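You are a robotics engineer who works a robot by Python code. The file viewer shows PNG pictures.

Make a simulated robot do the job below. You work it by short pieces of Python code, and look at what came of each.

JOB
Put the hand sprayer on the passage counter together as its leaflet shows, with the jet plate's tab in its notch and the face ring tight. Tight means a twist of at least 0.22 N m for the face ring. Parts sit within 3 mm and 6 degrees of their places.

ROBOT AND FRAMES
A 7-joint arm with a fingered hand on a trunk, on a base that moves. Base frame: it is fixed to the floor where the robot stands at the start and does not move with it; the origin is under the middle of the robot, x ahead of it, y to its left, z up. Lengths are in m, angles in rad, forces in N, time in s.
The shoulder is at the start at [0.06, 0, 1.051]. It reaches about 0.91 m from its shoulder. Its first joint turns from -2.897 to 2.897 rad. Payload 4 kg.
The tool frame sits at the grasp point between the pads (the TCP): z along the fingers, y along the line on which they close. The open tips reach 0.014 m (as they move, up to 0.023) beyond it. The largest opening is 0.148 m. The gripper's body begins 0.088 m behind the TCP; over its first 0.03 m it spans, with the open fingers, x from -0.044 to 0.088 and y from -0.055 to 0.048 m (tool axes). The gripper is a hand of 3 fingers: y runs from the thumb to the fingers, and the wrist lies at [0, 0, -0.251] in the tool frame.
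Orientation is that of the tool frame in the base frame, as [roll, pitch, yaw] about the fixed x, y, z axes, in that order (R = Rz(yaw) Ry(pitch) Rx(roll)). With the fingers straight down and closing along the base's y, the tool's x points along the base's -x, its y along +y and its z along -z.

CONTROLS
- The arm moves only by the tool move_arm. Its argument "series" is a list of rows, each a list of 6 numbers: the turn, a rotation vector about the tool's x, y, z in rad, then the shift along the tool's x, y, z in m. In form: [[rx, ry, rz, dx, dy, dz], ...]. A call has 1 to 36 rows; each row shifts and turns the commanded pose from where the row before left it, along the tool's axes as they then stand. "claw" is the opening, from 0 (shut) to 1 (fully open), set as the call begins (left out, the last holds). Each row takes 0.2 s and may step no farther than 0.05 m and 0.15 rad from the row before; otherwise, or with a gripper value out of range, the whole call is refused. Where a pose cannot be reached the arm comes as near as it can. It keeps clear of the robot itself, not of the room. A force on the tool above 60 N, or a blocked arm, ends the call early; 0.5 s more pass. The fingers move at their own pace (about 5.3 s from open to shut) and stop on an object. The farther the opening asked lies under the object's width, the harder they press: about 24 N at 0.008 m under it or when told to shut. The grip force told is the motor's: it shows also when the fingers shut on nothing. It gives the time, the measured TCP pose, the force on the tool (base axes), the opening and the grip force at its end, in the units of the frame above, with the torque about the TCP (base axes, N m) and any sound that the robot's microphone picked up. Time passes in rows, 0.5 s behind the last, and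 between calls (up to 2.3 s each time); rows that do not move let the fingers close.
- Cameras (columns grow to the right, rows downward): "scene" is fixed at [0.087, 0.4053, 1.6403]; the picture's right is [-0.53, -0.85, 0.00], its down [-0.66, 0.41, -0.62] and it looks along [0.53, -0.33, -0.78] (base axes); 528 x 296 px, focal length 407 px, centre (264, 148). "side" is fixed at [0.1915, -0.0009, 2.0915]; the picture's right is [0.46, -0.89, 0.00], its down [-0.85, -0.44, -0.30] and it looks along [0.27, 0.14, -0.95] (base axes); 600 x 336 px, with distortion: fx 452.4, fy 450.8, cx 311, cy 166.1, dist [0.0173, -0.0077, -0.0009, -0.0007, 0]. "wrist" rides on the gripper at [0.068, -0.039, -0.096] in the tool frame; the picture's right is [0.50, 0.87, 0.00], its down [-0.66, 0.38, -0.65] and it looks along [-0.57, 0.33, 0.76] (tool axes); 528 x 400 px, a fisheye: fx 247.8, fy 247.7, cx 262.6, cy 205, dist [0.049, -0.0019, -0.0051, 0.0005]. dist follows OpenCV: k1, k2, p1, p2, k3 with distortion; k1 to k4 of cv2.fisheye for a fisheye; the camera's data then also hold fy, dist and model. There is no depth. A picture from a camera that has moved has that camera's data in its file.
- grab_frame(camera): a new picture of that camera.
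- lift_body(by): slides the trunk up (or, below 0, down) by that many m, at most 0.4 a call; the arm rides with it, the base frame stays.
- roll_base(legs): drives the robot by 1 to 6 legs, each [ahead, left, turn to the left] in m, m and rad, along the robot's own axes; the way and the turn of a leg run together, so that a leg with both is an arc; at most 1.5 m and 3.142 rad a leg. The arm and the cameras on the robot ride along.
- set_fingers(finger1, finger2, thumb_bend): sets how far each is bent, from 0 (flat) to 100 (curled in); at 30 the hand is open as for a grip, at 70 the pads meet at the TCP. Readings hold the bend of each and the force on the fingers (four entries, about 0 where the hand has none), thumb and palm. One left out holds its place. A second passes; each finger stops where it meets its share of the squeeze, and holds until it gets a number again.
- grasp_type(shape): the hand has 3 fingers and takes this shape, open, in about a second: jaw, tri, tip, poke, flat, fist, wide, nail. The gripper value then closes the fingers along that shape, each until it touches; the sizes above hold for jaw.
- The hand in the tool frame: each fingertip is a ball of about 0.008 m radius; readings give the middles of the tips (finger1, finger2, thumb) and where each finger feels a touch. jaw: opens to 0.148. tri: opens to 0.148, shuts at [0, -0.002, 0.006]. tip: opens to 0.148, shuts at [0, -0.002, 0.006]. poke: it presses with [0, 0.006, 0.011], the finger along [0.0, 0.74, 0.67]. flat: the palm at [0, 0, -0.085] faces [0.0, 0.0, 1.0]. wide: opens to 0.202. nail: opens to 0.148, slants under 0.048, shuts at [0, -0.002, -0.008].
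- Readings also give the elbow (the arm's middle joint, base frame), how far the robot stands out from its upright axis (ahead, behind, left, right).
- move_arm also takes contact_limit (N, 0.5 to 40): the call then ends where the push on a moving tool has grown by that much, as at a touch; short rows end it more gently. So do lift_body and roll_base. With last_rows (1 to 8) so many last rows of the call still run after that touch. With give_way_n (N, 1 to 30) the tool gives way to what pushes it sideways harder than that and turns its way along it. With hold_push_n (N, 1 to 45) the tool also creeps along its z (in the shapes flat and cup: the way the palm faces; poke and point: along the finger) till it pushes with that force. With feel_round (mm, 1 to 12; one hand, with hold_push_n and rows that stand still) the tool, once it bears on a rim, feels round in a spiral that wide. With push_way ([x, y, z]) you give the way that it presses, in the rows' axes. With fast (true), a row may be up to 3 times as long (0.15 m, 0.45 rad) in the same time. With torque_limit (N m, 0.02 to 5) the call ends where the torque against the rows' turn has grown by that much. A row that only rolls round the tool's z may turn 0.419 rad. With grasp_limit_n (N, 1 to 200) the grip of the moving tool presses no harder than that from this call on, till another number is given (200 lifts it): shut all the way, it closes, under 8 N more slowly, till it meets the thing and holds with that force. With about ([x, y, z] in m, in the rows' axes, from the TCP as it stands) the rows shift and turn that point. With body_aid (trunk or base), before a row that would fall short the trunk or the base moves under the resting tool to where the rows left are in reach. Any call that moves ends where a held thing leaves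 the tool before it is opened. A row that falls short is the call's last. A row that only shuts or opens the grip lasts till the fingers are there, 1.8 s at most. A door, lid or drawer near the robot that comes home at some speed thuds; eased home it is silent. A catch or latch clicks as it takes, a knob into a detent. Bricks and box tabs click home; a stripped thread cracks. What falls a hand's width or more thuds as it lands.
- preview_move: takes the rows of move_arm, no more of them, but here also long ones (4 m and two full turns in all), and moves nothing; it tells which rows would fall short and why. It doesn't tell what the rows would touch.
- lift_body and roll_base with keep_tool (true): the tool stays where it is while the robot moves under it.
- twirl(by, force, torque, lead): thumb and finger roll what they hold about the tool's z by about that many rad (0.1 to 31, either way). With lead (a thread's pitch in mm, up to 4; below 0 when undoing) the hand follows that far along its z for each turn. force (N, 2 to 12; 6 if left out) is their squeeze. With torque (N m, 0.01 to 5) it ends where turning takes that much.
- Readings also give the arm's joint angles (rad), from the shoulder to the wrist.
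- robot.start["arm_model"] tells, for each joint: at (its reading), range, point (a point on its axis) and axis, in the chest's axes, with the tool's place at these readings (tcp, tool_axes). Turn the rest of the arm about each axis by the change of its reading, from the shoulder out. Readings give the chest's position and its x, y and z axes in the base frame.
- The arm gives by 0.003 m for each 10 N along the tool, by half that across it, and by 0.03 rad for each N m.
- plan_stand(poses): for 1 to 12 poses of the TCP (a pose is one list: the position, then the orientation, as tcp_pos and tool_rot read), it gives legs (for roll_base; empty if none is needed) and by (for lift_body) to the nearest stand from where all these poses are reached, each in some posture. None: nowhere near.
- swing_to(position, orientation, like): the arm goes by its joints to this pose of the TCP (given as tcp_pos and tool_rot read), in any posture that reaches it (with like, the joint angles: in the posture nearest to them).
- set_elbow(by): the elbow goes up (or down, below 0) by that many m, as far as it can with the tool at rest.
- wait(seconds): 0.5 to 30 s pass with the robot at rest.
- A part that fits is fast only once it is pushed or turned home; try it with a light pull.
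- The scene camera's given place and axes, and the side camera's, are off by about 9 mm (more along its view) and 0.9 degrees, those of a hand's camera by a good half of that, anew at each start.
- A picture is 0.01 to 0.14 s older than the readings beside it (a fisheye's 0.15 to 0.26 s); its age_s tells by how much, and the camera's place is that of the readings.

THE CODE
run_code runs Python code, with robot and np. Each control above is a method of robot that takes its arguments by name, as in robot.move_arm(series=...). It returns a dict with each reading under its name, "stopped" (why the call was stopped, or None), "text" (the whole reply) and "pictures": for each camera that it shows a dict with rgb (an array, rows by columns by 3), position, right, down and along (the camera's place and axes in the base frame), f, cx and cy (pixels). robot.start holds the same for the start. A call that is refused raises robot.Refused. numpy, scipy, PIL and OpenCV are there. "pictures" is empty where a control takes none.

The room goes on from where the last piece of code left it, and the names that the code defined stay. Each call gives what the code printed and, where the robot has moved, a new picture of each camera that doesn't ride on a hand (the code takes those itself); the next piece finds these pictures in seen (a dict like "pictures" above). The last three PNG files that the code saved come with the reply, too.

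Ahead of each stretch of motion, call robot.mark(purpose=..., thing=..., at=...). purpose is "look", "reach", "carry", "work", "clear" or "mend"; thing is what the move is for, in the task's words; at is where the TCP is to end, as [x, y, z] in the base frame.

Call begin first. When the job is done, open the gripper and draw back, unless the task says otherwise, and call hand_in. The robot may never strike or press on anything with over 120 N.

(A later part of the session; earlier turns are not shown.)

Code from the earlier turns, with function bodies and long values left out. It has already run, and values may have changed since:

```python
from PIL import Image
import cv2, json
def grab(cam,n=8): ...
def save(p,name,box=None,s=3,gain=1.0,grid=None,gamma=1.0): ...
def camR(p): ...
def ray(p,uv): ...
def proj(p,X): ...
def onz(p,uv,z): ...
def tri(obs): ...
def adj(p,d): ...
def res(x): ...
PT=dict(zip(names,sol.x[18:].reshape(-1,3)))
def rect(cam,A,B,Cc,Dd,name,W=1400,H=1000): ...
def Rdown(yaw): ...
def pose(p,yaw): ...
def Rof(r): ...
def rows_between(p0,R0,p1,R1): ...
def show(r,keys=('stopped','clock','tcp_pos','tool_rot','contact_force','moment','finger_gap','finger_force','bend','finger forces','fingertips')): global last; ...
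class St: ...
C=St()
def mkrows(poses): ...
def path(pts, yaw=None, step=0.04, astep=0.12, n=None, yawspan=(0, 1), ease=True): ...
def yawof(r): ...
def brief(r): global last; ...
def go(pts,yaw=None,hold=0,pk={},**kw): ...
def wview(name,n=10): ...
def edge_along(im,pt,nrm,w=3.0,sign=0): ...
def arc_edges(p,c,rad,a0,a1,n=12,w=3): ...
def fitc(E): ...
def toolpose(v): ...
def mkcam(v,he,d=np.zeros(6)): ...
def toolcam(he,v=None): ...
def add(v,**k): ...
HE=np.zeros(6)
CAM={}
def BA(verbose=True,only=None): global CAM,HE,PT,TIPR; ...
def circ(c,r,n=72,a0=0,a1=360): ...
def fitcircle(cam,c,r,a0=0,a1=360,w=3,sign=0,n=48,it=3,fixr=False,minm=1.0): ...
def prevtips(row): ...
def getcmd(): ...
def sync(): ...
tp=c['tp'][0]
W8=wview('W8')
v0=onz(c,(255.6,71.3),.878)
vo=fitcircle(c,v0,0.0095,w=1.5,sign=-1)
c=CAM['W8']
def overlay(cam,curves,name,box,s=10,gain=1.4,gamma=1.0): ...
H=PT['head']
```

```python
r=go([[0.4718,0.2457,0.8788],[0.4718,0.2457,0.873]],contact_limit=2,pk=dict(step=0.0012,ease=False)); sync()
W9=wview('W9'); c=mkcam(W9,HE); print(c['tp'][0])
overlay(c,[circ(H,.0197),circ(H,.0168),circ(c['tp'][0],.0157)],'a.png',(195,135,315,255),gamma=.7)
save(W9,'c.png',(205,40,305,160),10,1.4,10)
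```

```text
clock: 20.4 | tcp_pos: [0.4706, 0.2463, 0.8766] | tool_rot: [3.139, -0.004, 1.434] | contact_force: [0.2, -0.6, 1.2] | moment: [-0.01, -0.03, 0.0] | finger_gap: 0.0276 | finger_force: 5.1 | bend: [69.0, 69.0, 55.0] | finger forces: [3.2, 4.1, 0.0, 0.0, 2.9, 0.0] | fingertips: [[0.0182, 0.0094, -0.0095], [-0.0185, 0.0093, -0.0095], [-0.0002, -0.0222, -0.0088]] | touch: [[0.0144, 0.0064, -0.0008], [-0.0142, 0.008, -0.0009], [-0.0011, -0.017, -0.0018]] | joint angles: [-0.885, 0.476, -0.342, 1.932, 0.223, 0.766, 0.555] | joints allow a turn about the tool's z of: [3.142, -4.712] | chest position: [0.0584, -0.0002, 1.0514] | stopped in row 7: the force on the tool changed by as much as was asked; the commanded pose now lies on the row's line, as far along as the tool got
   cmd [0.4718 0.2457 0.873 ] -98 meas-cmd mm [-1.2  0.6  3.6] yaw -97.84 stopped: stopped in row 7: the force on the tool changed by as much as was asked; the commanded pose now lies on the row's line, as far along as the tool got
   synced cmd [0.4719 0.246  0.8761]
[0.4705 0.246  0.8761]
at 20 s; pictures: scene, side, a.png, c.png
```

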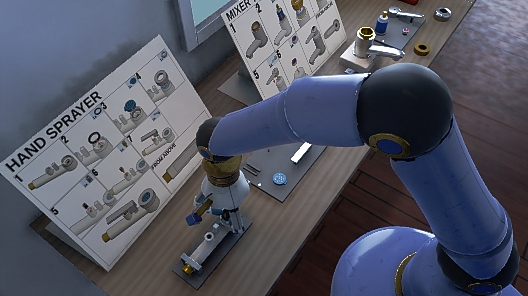

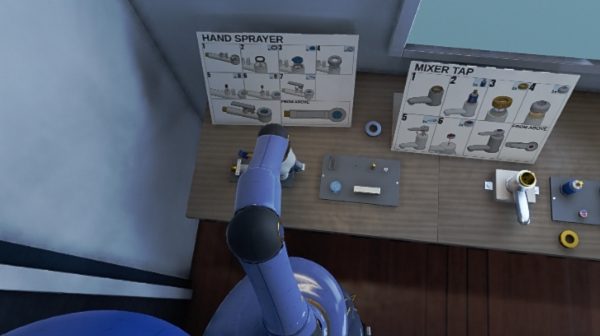

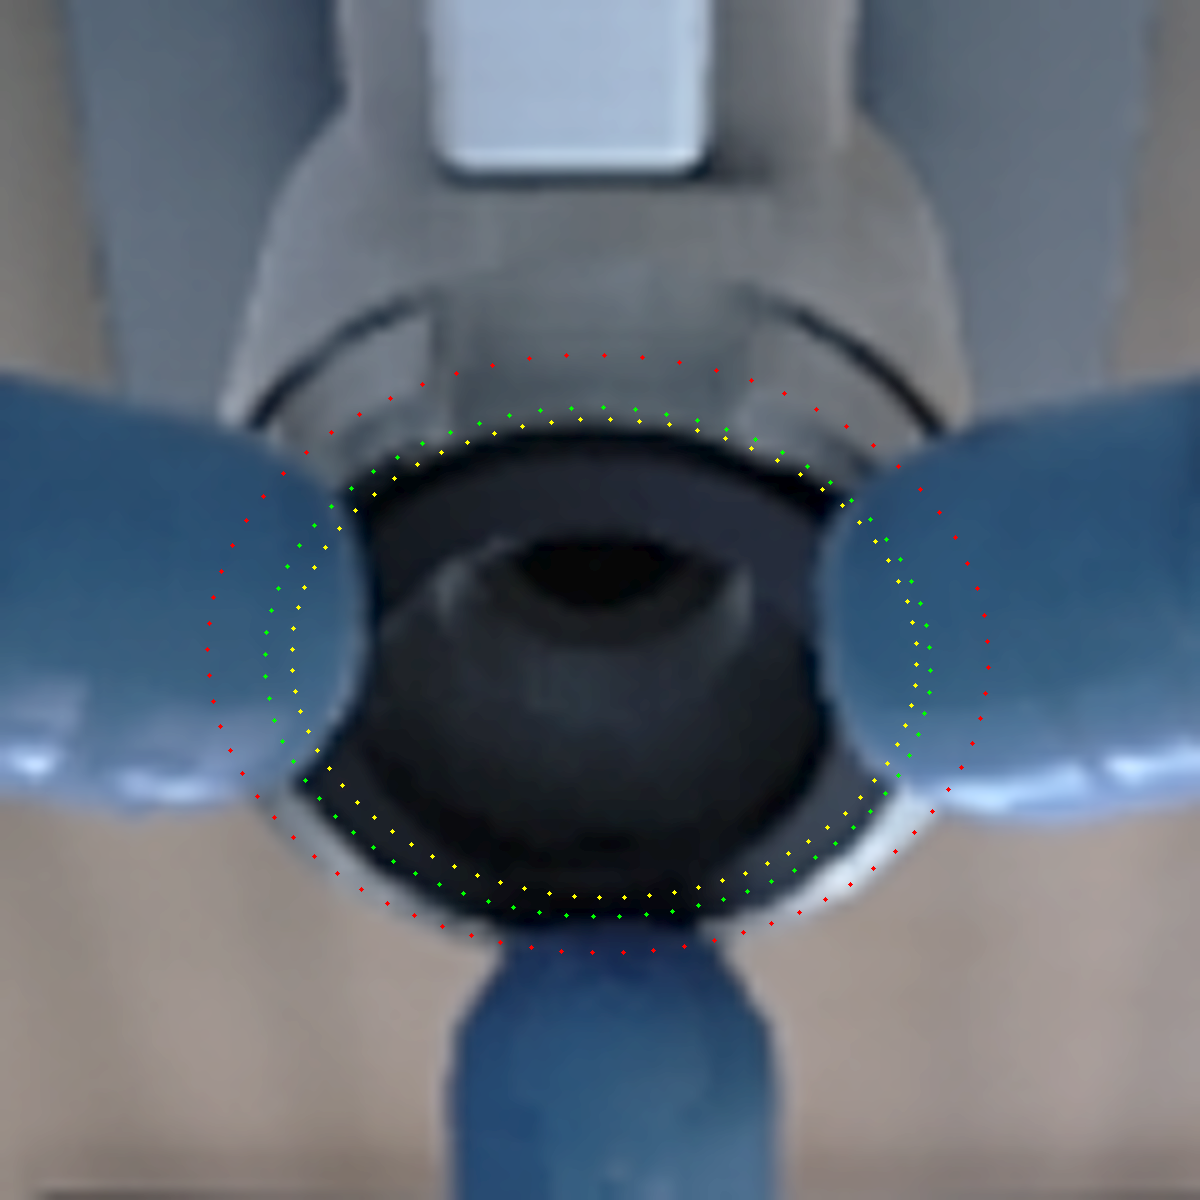

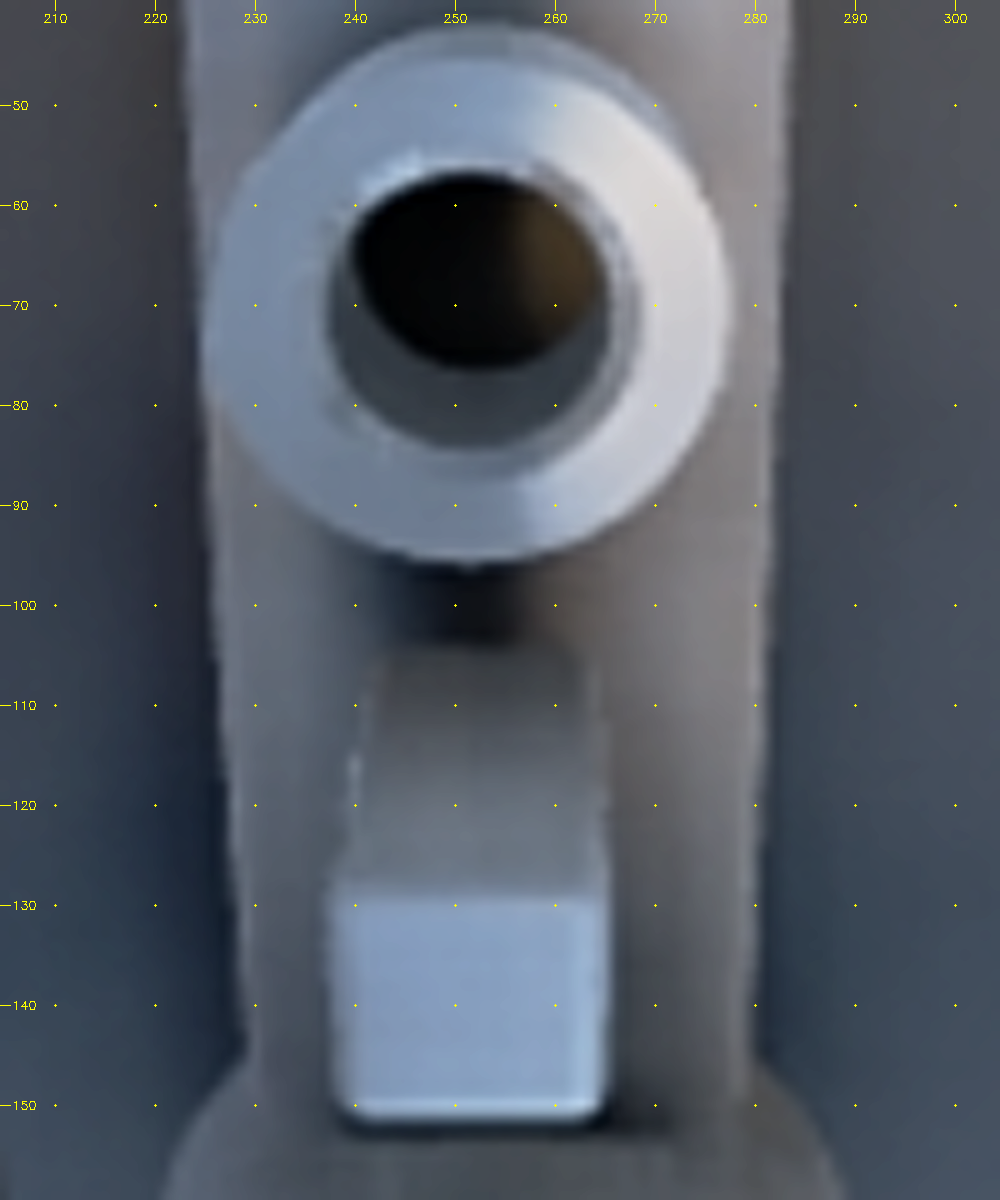

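```python
robot.mark(purpose='clear',thing='sealing ring of the hand sprayer',at=[0.4706,0.246,0.877])
r=robot.move_arm(series=[[0.]*6]*2,claw=0.29); brief(r)
W10=wview('W10'); c=mkcam(W10,HE); print(c['tp'][0])
save(W10,'a.png',(195,135,315,255),10,1.4,10,gamma=.7)
```

```text
clock: 21.7 | tcp_pos: [0.4706, 0.2463, 0.8762] | tool_rot: [3.139, -0.004, 1.434] | contact_force: [0.4, -0.1, -0.3] | mean force: [0.29, 0.14, 0.79] | moment: [-0.02, 0.02, 0.01] | finger_gap: 0.0425 | finger_force: 0.1 | bend: [62.0, 62.0, 51.0] | finger forces: [0.0, 0.1, 0.0, 0.0, 0.0, 0.0] | fingertips: [[0.0258, 0.0155, -0.009], [-0.0255, 0.0151, -0.0082], [0.0007, -0.0296, -0.0075]] | joint angles: [-0.885, 0.476, -0.34, 1.932, 0.225, 0.764, 0.555] | joints allow a turn about the tool's z of: [3.142, -4.712] | chest position: [0.0584, -0.0001, 1.0514]
   cmd [0.4719 0.246  0.8761] -98 meas-cmd mm [-1.3  0.3  0.1] yaw -97.84 stopped: None
[0.4705 0.246  0.8757]
at 22 s; pictures: scene, side, a.png
```

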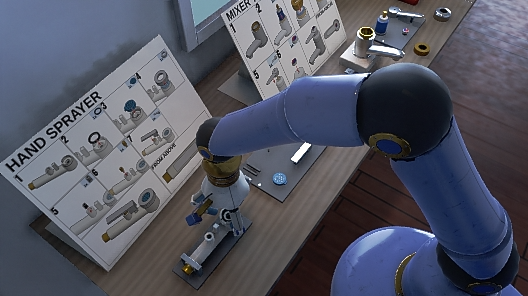

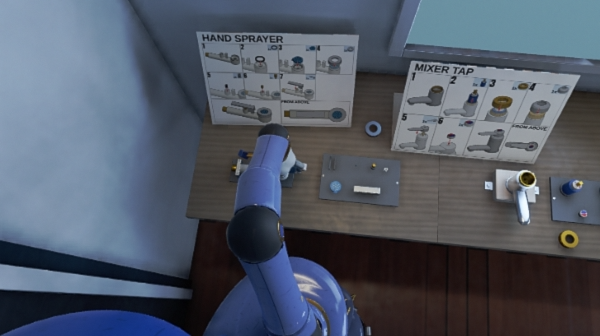

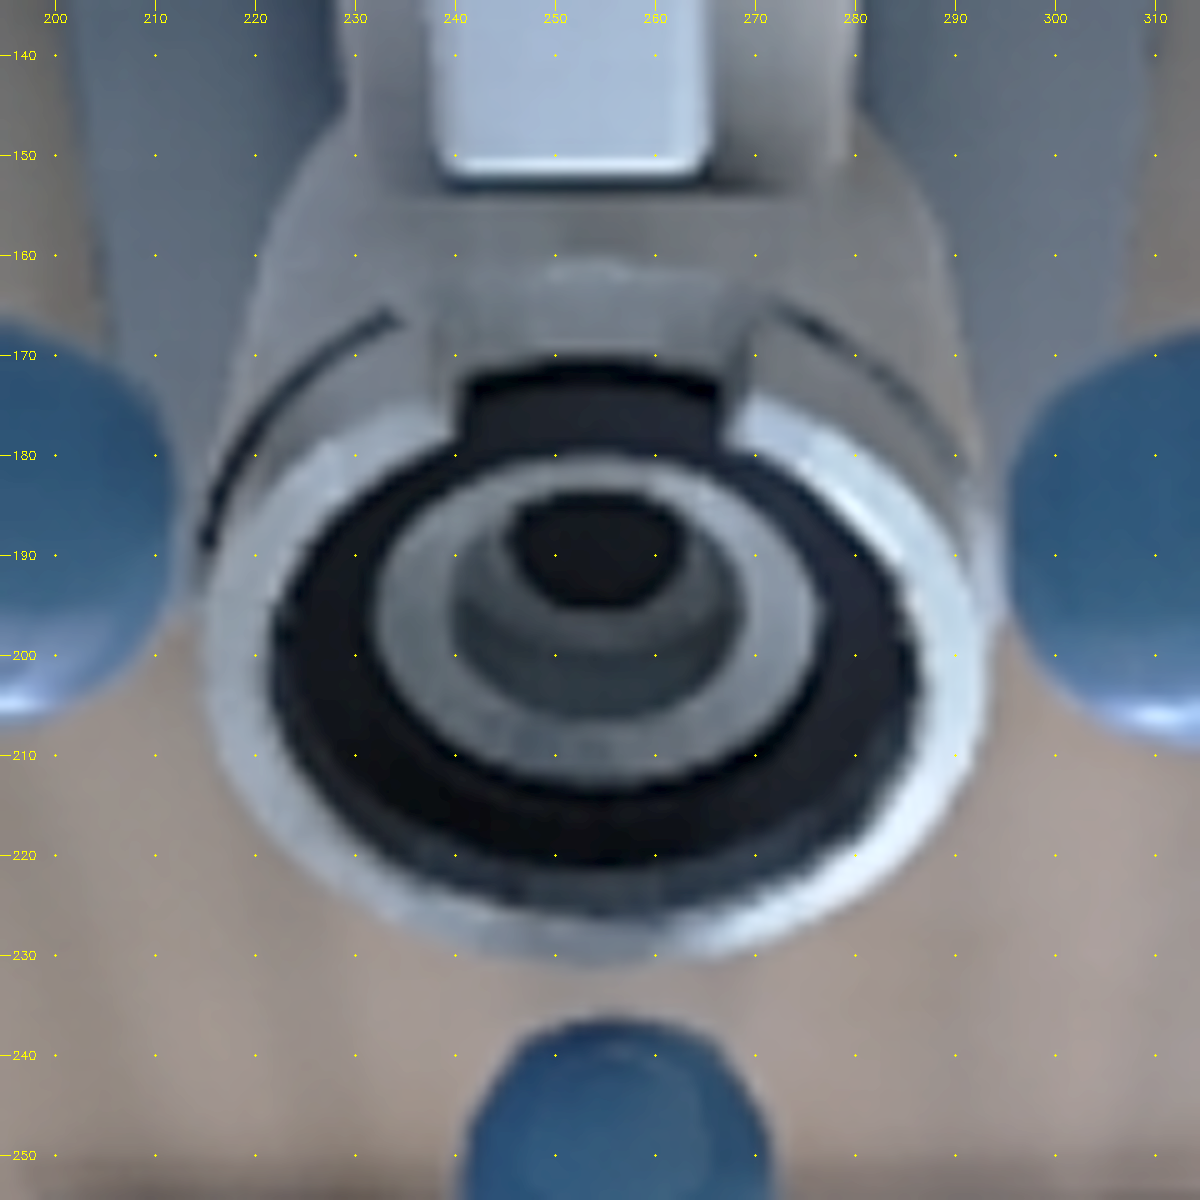

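```python
c=mkcam(W10,HE)
ho=fitcircle(c,H,0.0195,a0=150,a1=430,w=1.5); hi=fitcircle(c,H,0.0166,a0=145,a1=440,sign=1); print(ho,hi,proj(c,hi[0]))
v0=onz(c,(251.3,71),.8786); vo=fitcircle(c,v0,0.0093,w=1.5,sign=-1); print(vo,proj(c,vo[0]))
add('W10',head=tuple(proj(c,hi[0])),valve=tuple(proj(c,vo[0])),post=(251.3,140.8))
print('notch',[onz(c,uv,H[2]) for uv in [(240,178.5),(266.5,178),(237.5,174.5),(269.5,173.8)]])
print('gasket top inner',[fitcircle(c,H-[0,0,dz],0.0113,a0=30,a1=190,sign=-1,w=2) for dz in (.003,.004)])
tc=toolcam(HE)
for nm,uv,hw in [('distal',(154,166),.009),('mid',(84.5,203.5),.010),('base',(110,370),.011)]:
    o,d=ray(tc,uv); print(nm,o+d*(hw-o[0])/d[0])
for v in('W2','W3'):
    cc=CAM[v]; print(fitcircle(cc,PT['jet'],0.016,a0=-110,a1=60,w=3))
    print('tab corner',onz(cc,(211.3,5.3) if v=='W2' else (172.5,4.5),0.8315))
print('tab',onz(CAM['W1'],(336.5,159),.831),onz(CAM['S'],(285,182),.831),onz(CAM['D'],(335,192),.831),onz(CAM['W7'],(223.3,264),.831))
```

```text
(array([0.4704, 0.2447, 0.8759]), 0.01987, 0.092) (array([0.4703, 0.2451, 0.8759]), 0.01658, 0.108) [253.9428 203.7319]
(array([0.4464, 0.3047, 0.8786]), 0.00938, 0.066) [251.2766  71.6396]
notch [array([0.4588, 0.2571, 0.8759]), array([0.4701, 0.2619, 0.8759]), array([0.457 , 0.2588, 0.8759]), array([0.4705, 0.2646, 0.8759])]
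gasket top inner [(array([0.4699, 0.246 , 0.8729]), 0.01136, 0.055), (array([0.4702, 0.2452, 0.8719]), 0.01148, 0.056)]
distal [ 0.009  -0.0497 -0.0163]
mid [ 0.01   -0.0625 -0.0471]
base [ 0.011  -0.039  -0.0877]
(array([0.5107, 0.0894, 0.835 ]), 0.0158, 0.058)
tab corner [0.496  0.0767 0.8315]
(array([0.5107, 0.0893, 0.835 ]), 0.01583, 0.046)
tab corner [0.4959 0.0765 0.8315]
tab [0.4936 0.0824 0.831 ] [0.4953 0.0824 0.831 ] [0.4952 0.0823 0.831 ] [0.4928 0.0834 0.831 ]
at 22 s; pictures: none, as the robot has not moved
```

```python
robot.mark(purpose='reach',thing='jet plate',at=[0.5107,0.0894,0.831])
r=go([[0.4719,0.246,0.925],[0.5107,0.0894,0.915],[0.5107,0.0894,0.843]],yaw=-8,pk=dict(step=0.03,astep=0.145,yawspan=(0.06,0.92)))
W11=wview('W11'); c=mkcam(W11,HE); print(c['tp'][0])
save(W11,'a.png',(195,135,315,255),10,1.2,10); save(W11,'b.png',None,2.5,1.1,20)
```

```text
clock: 25.7 | tcp_pos: [0.5086, 0.0895, 0.8417] | tool_rot: [3.139, -0.002, 3.002] | contact_force: [-0.1, -0.1, -0.2] | moment: [-0.01, -0.02, 0.0] | finger_gap: 0.0429 | finger_force: 0.1 | bend: [62.0, 62.0, 51.0] | finger forces: [0.1, 0.0, 0.0, 0.0, 0.0, 0.0] | fingertips: [[0.0258, 0.0155, -0.009], [-0.0255, 0.0151, -0.0082], [0.0007, -0.0296, -0.0075]] | joint angles: [-0.293, 0.466, -0.082, 2.056, 0.068, 0.625, -1.264] | joints allow a turn about the tool's z of: [5.236, -2.793] | chest position: [0.0585, -0.0002, 1.0514]
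   cmd [0.5107 0.0894 0.843 ] -8 meas-cmd mm [-2.1  0.1 -1.3] yaw -8.0 stopped: None
[0.5089 0.0891 0.842 ]
at 26 s; pictures: scene, side, a.png, b.png
```

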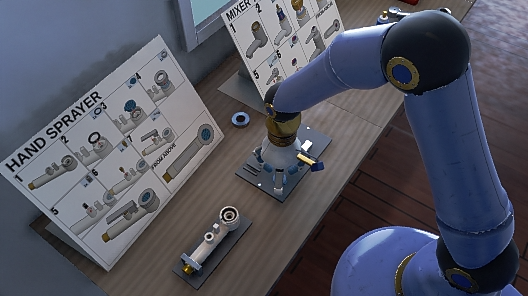

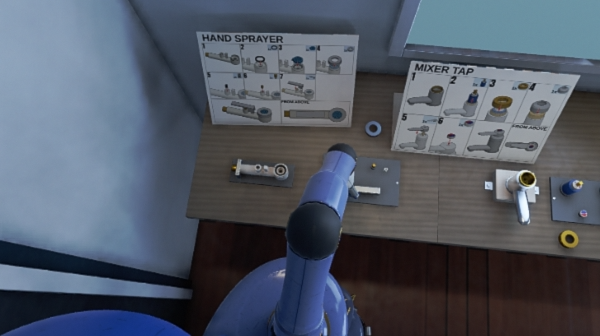

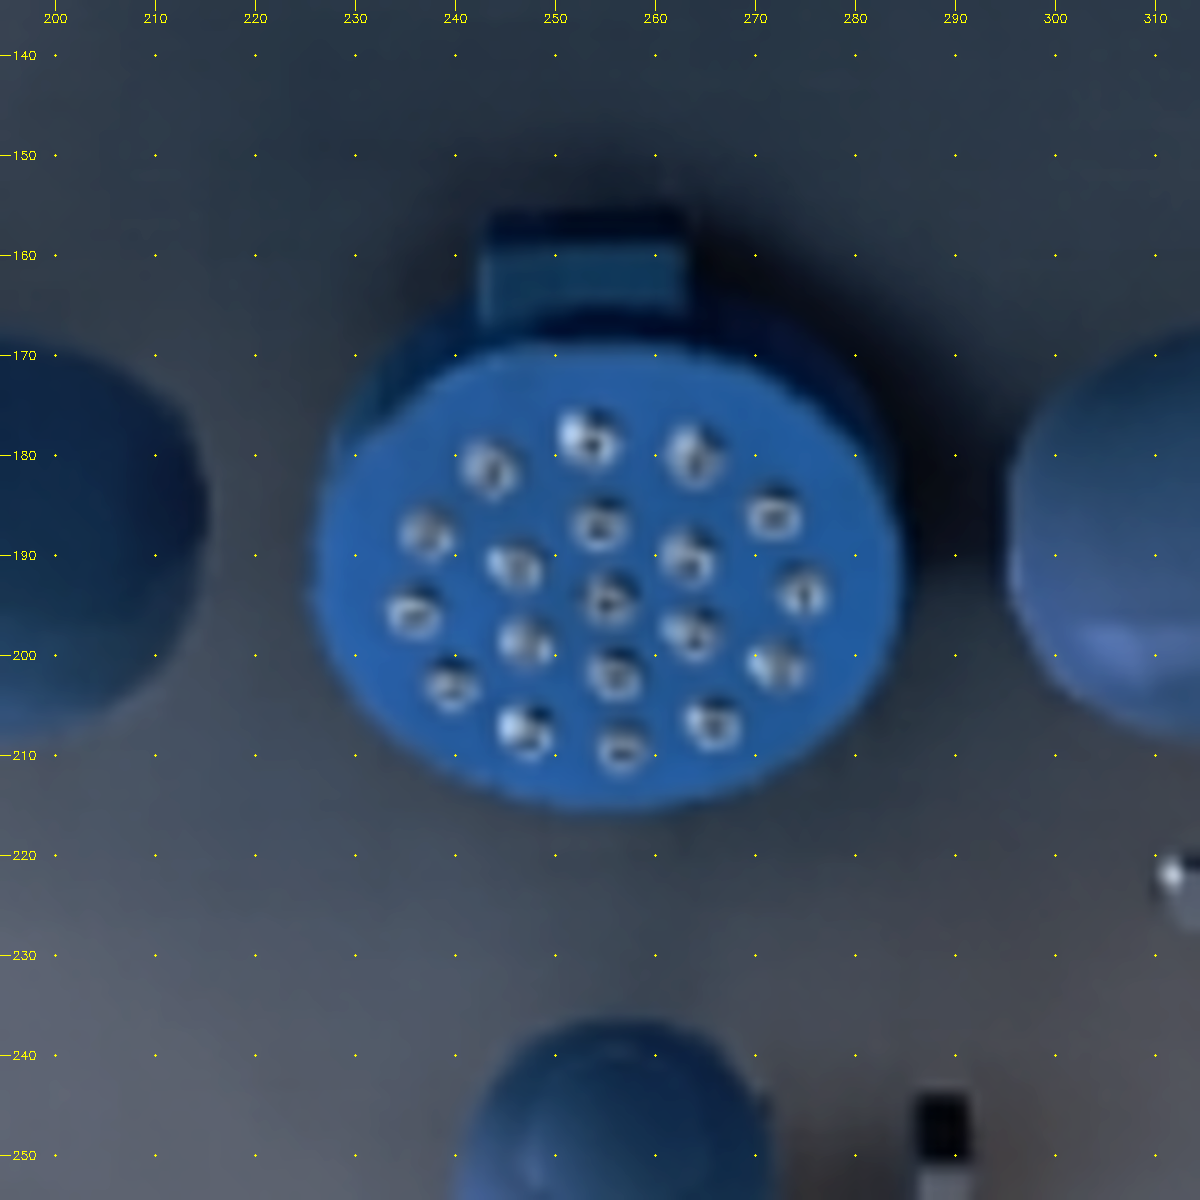

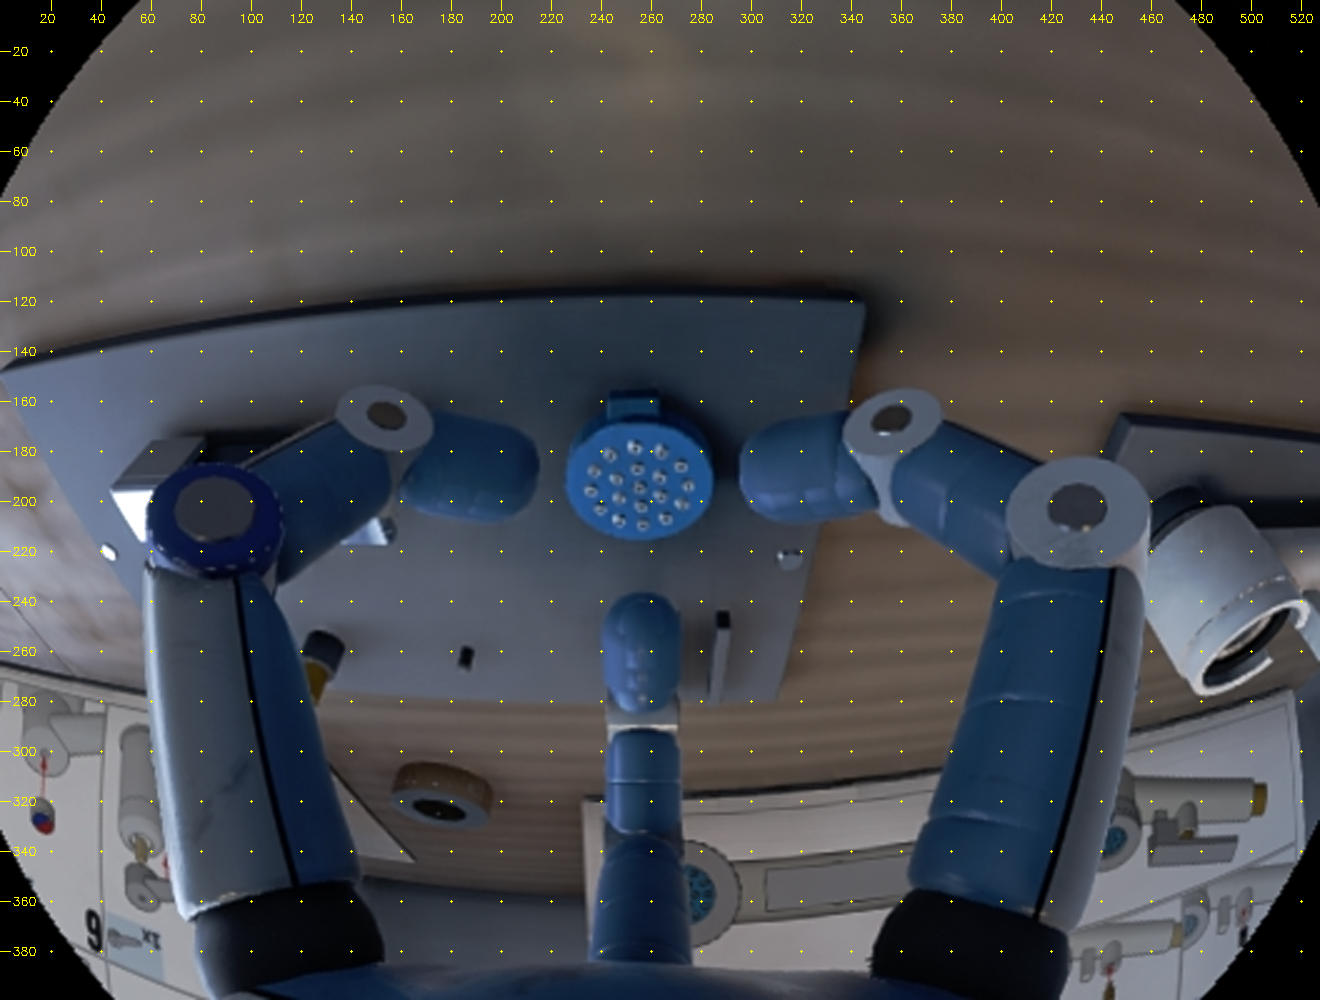

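```python
add('W11',jet=(255.3,194.8),tFL=(346.2,119.8),tBL=(310.3,279.6),screwL=(315.3,223.8),screwR=(43.3,220.3),lfBR=(232.8,319.2),ring=(175.3,323.6))
BA(only=['head','valve','post','jet','ring','tBL','mxBL','plung','spring'])
c=CAM['W11']; print('tcp',c['tp'][0])
zt=PT['jet'][2]-0.001
J=fitcircle(c,[*PT['jet'][:2],zt],0.0158,sign=-1,w=2); print(J)
def az(a,b): d=np.array(b)-np.array(a); return round(float(np.degrees(np.arctan2(d[1],d[0]))),2)
z=PT['jet'][2]
print('col',az(onz(c,(253.6,178.8),z),onz(c,(256.8,209.5),z)),'row',az(onz(c,(236,196),z),onz(c,(274.9,193.8),z))-90)
t1=onz(c,(242.3,159.2),zt-.0033);t2=onz(c,(263.3,158.4),zt-.0033); print(t1,t2,np.linalg.norm(t1-t2),az((t1+t2)/2,J[0]),np.linalg.norm(((t1+t2)/2-J[0])[:2]))
print('body axis',az(PT['head'],PT['valve']),az(PT['head'],PT['post']))
overlay(c,[circ(J[0],J[1]),circ(J[0]-[0,0,.007],J[1]),circ(J[0]-[0,0,.0035],J[1])],'a.png',(195,135,315,255),gamma=.7)
save(W11,'b.png',(110,270,250,370),8,1.5,10)
save(W11,'c.png',(30,150,170,300),7,1.5,10)
```

```text
HE [ 0.0039  0.0017  0.0014 -0.0034 -0.0028 -0.0009] sd [0.0004 0.0003 0.0006 0.0014 0.0017 0.0018] tipr 0.008369790316751429 cost 93.27523360491581
W0 [ 0.2  0.1 -0.1 -0.2  0.1 -0.3] tcp-cmd [-0.5 -0.5 -0.5]
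W1 [-0.3 -0.  -0.2 -0.   1.6 -0.2] tcp-cmd [-0.2 -0.1  0.3]
W2 [-0.1 -0.3  0.5 -0.3  0.1 -0. ] tcp-cmd [-0.6  0.4 -0.3]
W3 [ 0.2  0.2 -1.3 -0.1 -0.2 -0.7] tcp-cmd [-1.4  0.8 -1.7]
W4 [-0.5 -0.2 -0.2 -0.  -0.   0.1] tcp-cmd [-0.5  0.6  9.1]
W7 [ 0.2 -0.5  0.2 -0.5 -0.1  1.2] tcp-cmd [ 0.1 -1.4 -0.5]
W8 [-0.3  0.6  0.  -0.1 -0.2  0.3] tcp-cmd [-1.4  0.1  0.5]
W10 [ 0.   0.2 -0.1 -0.   0.  -0. ] tcp-cmd [-1.4  0.2 -0.5]
W11 [ 0.6  0.   0.8 -0.1 -0.3  0. ] tcp-cmd [-1.2 -0.3 -0.2]
jet [0.5106 0.0893 0.8353] [0.4 0.4 0.9] {'S': 0.2, 'D': 0.2, 'W0': 0.4, 'W1': 0.3, 'W2': 0.2, 'W3': 0.5, 'W7': 1.0, 'W11': 0.2}
ring [0.7254 0.0716 0.8321] [1.2 0.7 1.2] {'S': 0.1, 'D': 0.4, 'W0': 0.1, 'W1': 0.3, 'W2': 2.0, 'W11': 0.6}
plung [0.6148 0.0183 0.8493] [0.6 0.6 0.9] {'S': 0.2, 'D': 0.1, 'W0': 0.3, 'W1': 0.5, 'W2': 0.6, 'W3': 0.7, 'W7': 0.2, 'W8': 1.0}
tBL [0.5868 0.1677 0.8262] [0.4 0.4 0.8] {'S': 0.6, 'D': 0.4, 'W0': 0.3, 'W1': 0.8, 'W2': 0.2, 'W3': 0.8, 'W7': 0.2, 'W8': 0.3, 'W11': 0.7}
head [0.4702 0.2449 0.8755] [0.4 0.7 1. ] {'S': 0.5, 'D': 0.3, 'W0': 0.3, 'W7': 0.2, 'W10': 0.1}
mxBL [ 0.6906 -0.0051  0.8216] [0.8 0.6 1. ] {'S': 0.4, 'D': 0.6, 'W0': 1.0, 'W1': 0.3, 'W2': 0.3, 'W3': 0.3, 'W7': 0.4}
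valve [0.4463 0.3047 0.8782] [0.4 0.6 2.2] {'S': 0.2, 'D': 0.3, 'W7': 0.1, 'W8': 0.1, 'W10': 0.0}
post [0.4549 0.2832 0.8884] [0.4 0.7 1.5] {'S': 0.2, 'D': 0.1, 'W7': 0.1, 'W8': 0.1, 'W10': 0.1}
spring [ 0.6236 -0.0175  0.8403] [0.9 1.  1.3] {'W7': 0.4, 'S': 0.0, 'D': 0.2, 'W2': 0.3}
tcp [0.5095 0.0891 0.8428]
(array([0.5109, 0.0894, 0.8343]), 0.01585, 0.112)
col 25.59 row 25.909999999999997
[0.4952 0.0765 0.831 ] [0.4909 0.086  0.831 ] 0.010404242823586277 24.63 0.01957020441334883
body axis 111.86 111.81
at 26 s; pictures: a.png, b.png, c.png
```

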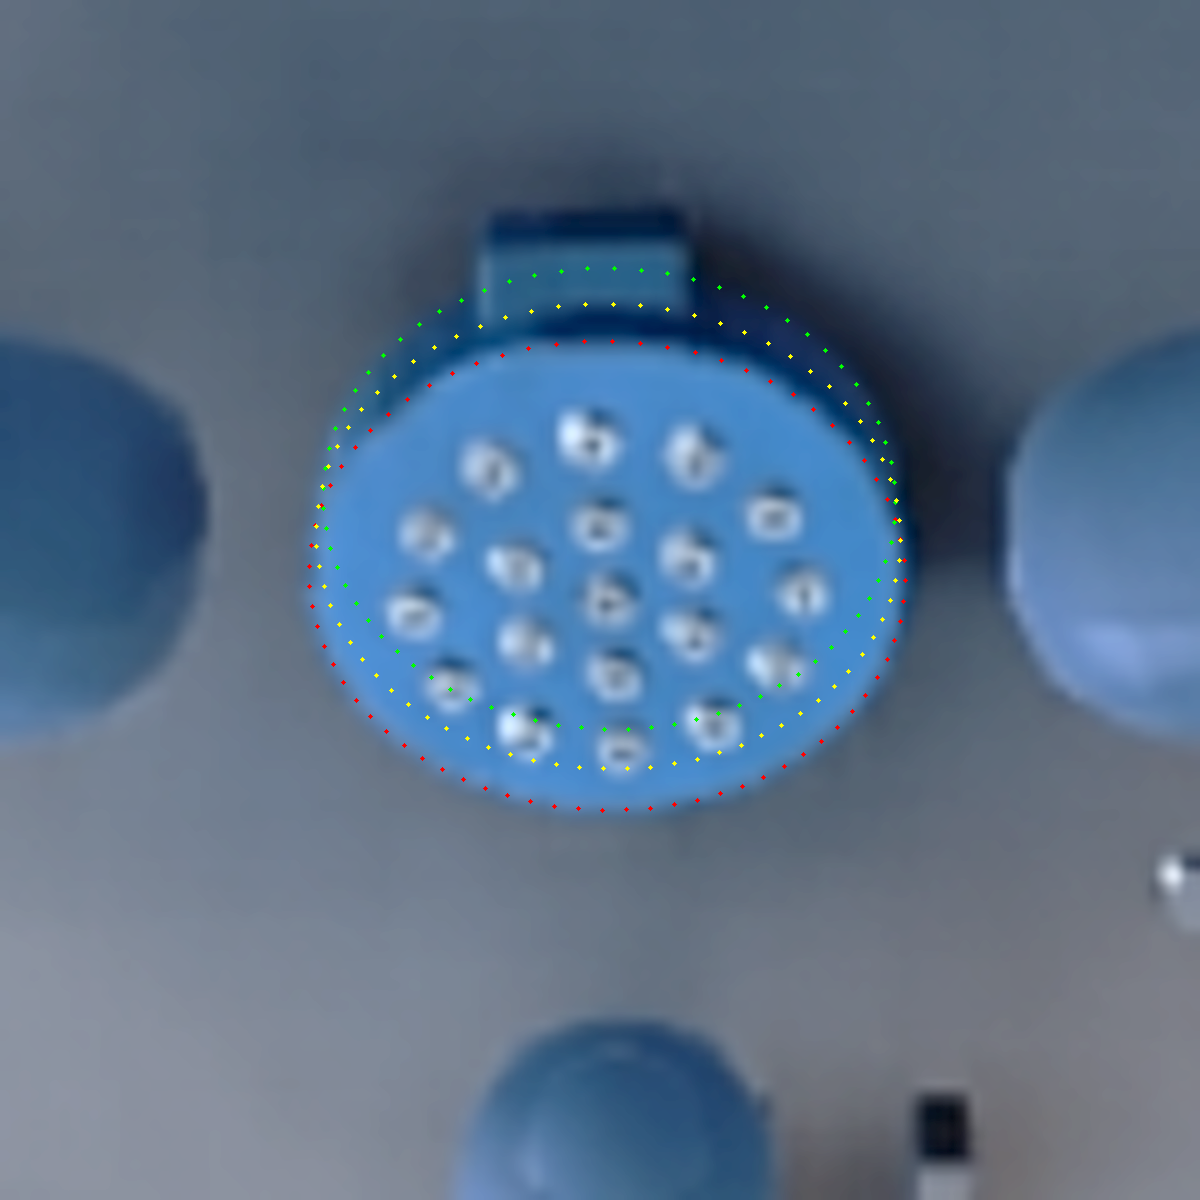

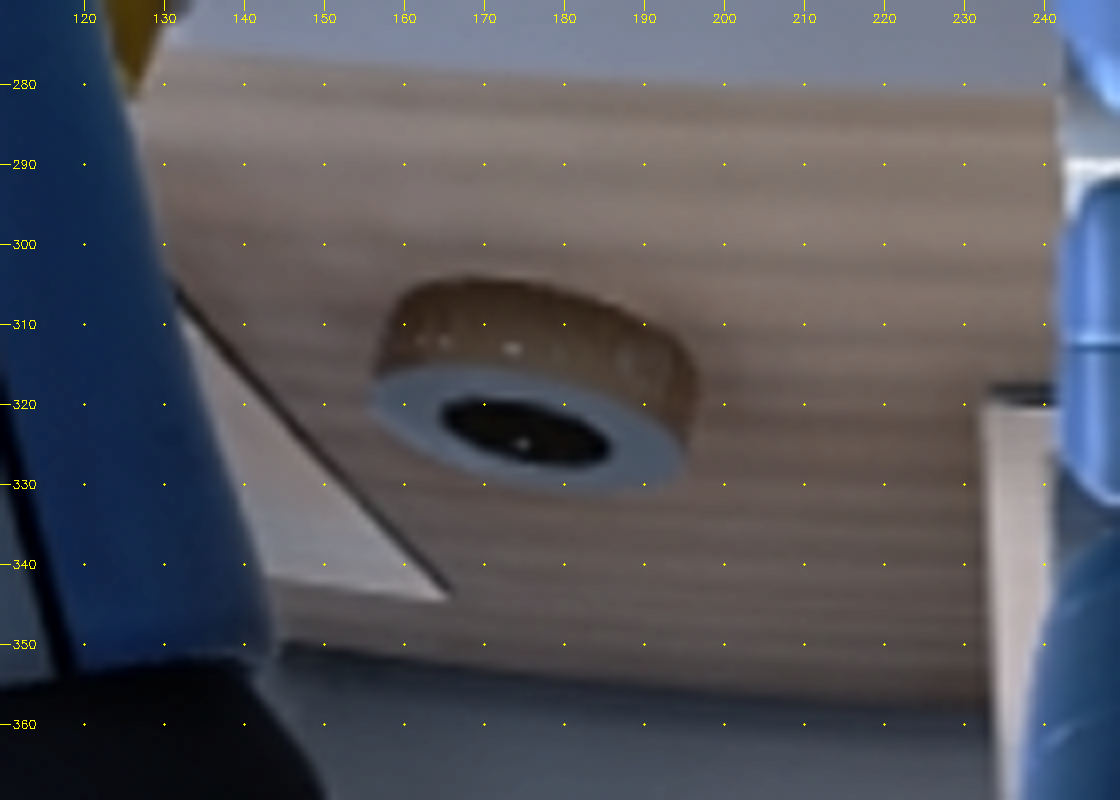

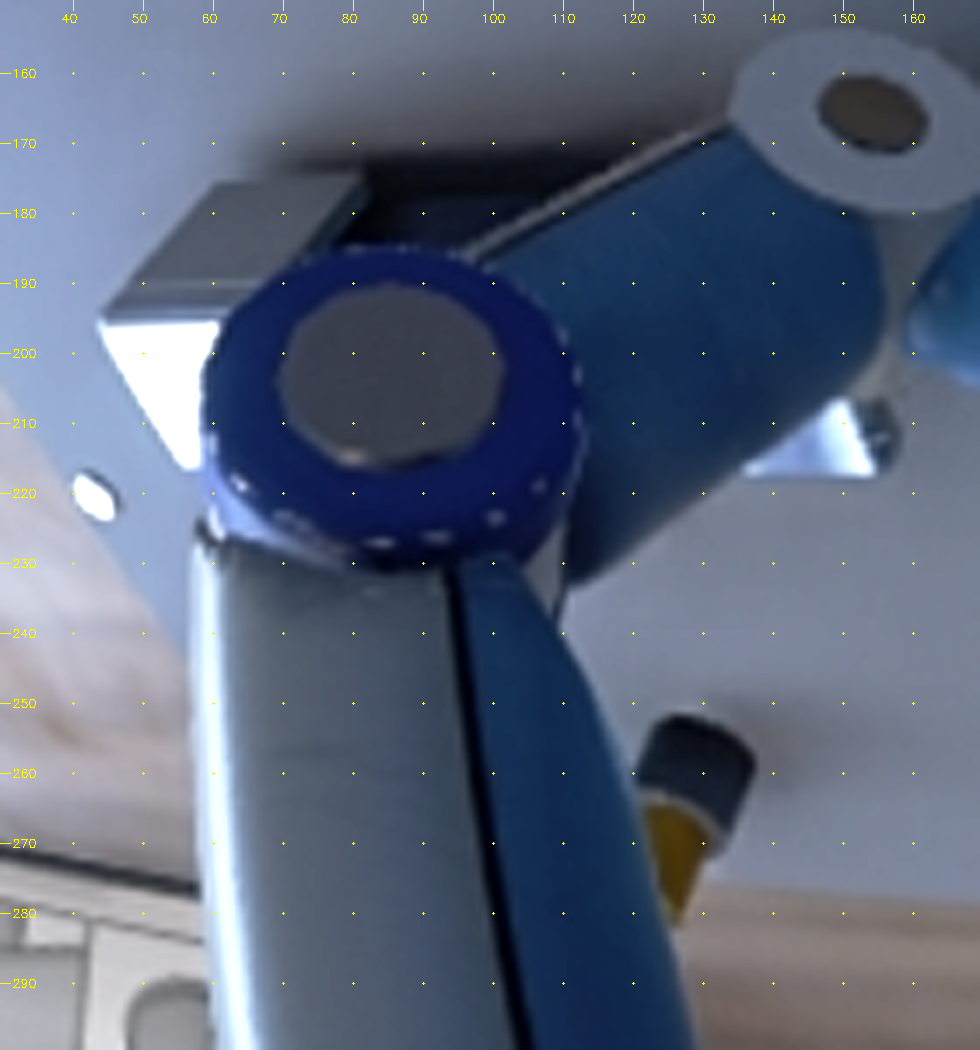

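```python
r=go([[0.5121,0.0897,0.838],[0.5121,0.0897,0.8297]],contact_limit=3,pk=dict(step=0.004))
if r['stopped']: sync()
r=robot.move_arm(series=[[0.]*6]*2,claw=0.0,grasp_limit_n=6); brief(r)
W12=wview('W12'); c=mkcam(W12,HE); print(c['tp'][0])
save(W12,'a.png',(195,135,315,255),10,1.2,10)
```

```text
clock: 27.1 | tcp_pos: [0.51, 0.0892, 0.8305] | tool_rot: [3.139, -0.002, 3.002] | contact_force: [0.4, 0.1, -0.6] | moment: [-0.02, 0.0, 0.02] | finger_gap: 0.0429 | finger_force: 0.1 | bend: [62.0, 62.0, 51.0] | finger forces: [0.0, 0.0, 0.1, 0.0, 0.2, 0.0] | fingertips: [[0.0258, 0.0155, -0.009], [-0.0255, 0.0151, -0.0082], [0.0007, -0.0296, -0.0075]] | joint angles: [-0.288, 0.497, -0.079, 2.054, 0.072, 0.593, -1.267] | joints allow a turn about the tool's z of: [5.236, -2.793] | chest position: [0.0585, -0.0001, 1.0514]
   cmd [0.5121 0.0897 0.8297] -8 meas-cmd mm [-2.1 -0.5  0.8] yaw -8.0 stopped: None
clock: 28.6 | tcp_pos: [0.5108, 0.09, 0.8306] | tool_rot: [3.139, -0.002, 3.002] | contact_force: [-0.1, 0.2, 2.2] | mean force: [-0.03, -0.23, 1.11] | moment: [0.04, 0.0, -0.01] | finger_gap: 0.0278 | finger_force: 6.1 | bend: [69.0, 69.0, 55.0] | finger forces: [4.1, 3.5, 0.1, 0.1, 3.0, 0.0] | fingertips: [[0.0184, 0.0102, -0.0087], [-0.0178, 0.0103, -0.0087], [0.0003, -0.0219, -0.0089]] | touch: [[0.0128, 0.008, -0.0025], [-0.0134, 0.0079, -0.0027], [0.0002, -0.0175, -0.0037]] | joint angles: [-0.288, 0.496, -0.079, 2.054, 0.072, 0.595, -1.267] | joints allow a turn about the tool's z of: [5.236, -2.793] | chest position: [0.0584, -0.0002, 1.0515]
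   cmd [0.5121 0.0897 0.8297] -8 meas-cmd mm [-1.3  0.3  0.9] yaw -8.0 stopped: None
[0.5102 0.0894 0.8305]
at 29 s; pictures: scene, side, a.png
```

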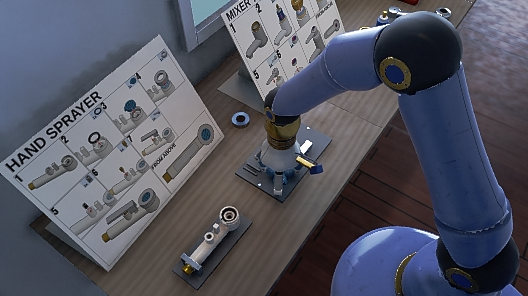

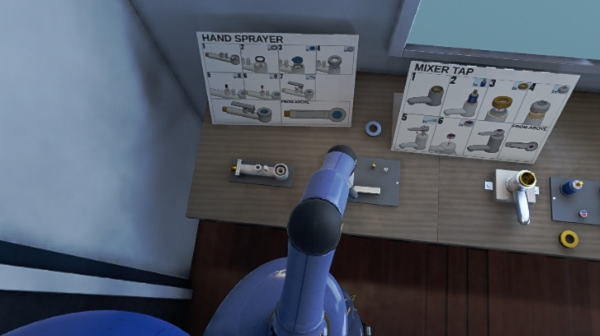

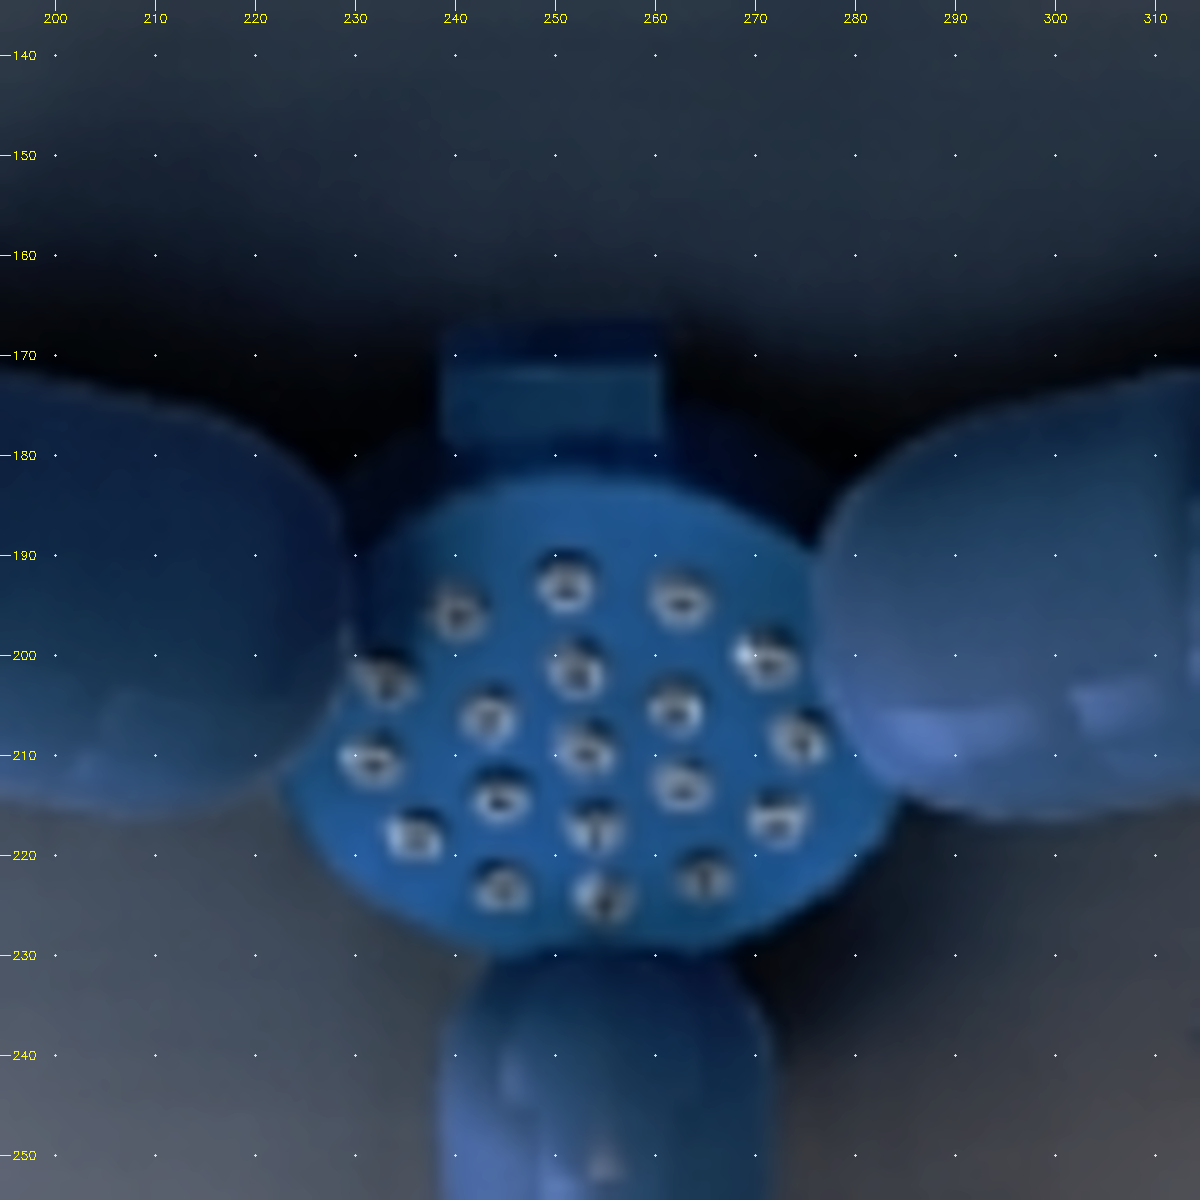

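```python
def held(r,g): return min(r['finger forces'][0],r['finger forces'][1],r['finger forces'][4])>0.7 and r['finger_gap']>g
robot.mark(purpose='carry',thing='jet plate',at=[0.4705,0.2455,0.876])
r=go([C.p+[0,0,0.024]],pk=dict(n=3,ease=False))
if held(r,0.022):
    r=go([[0.5121,0.0897,0.915],[0.4719,0.246,0.925],[0.4719,0.246,0.884]],yaw=-101.7,pk=dict(step=0.03,astep=0.145,yawspan=(0,0.92)))
W13=wview('W13'); c=mkcam(W13,HE); print(c['tp'][0])
save(W13,'a.png',(195,135,315,255),10,1.2,10,gamma=.8); save(W13,'c.png',(200,40,300,160),10,1.4,10)
```

```text
clock: 29.7 | tcp_pos: [0.5112, 0.0896, 0.8543] | tool_rot: [3.139, -0.002, 3.0] | contact_force: [0.4, 0.2, 0.3] | moment: [0.01, -0.02, 0.0] | finger_gap: 0.0277 | finger_force: 5.5 | bend: [69.0, 69.0, 55.0] | finger forces: [3.2, 3.3, 0.0, 0.0, 2.7, 0.1] | fingertips: [[0.0184, 0.0102, -0.0087], [-0.0178, 0.0103, -0.0087], [0.0003, -0.0219, -0.0089]] | touch: [[0.0131, 0.0085, -0.0018], [-0.013, 0.0072, -0.0023], [0.0005, -0.0178, -0.0023]] | joint angles: [-0.319, 0.449, -0.117, 2.04, 0.087, 0.66, -1.279] | joints allow a turn about the tool's z of: [5.061, -2.793] | chest position: [0.0586, -0.0002, 1.0514]
   cmd [0.5121 0.0897 0.8537] -8 meas-cmd mm [-0.9 -0.1  0.6] yaw -8.11 stopped: None
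clock: 33.3 | tcp_pos: [0.4706, 0.2476, 0.8851] | tool_rot: [3.141, -0.002, 1.365] | contact_force: [0.1, 0.0, 0.6] | moment: [-0.03, 0.02, -0.01] | finger_gap: 0.0277 | finger_force: 6.1 | bend: [69.0, 69.0, 55.0] | finger forces: [3.1, 3.7, 0.1, 0.0, 4.7, 0.0] | fingertips: [[0.0188, 0.009, -0.0093], [-0.0181, 0.0088, -0.009], [0.0003, -0.0219, -0.0089]] | touch: [[0.014, 0.007, -0.0016], [-0.0128, 0.0076, -0.0016], [0.001, -0.0168, -0.0019]] | joint angles: [-0.909, 0.466, -0.372, 1.922, 0.234, 0.794, 0.62] | joints allow a turn about the tool's z of: [3.142, -4.712] | chest position: [0.0586, -0.0, 1.0514]
   cmd [0.4719 0.246  0.884 ] -101.7 meas-cmd mm [-1.3  1.6  1.1] yaw -101.79 stopped: None
[0.4711 0.2468 0.8843]
at 33 s; pictures: scene, side, a.png, c.png
```

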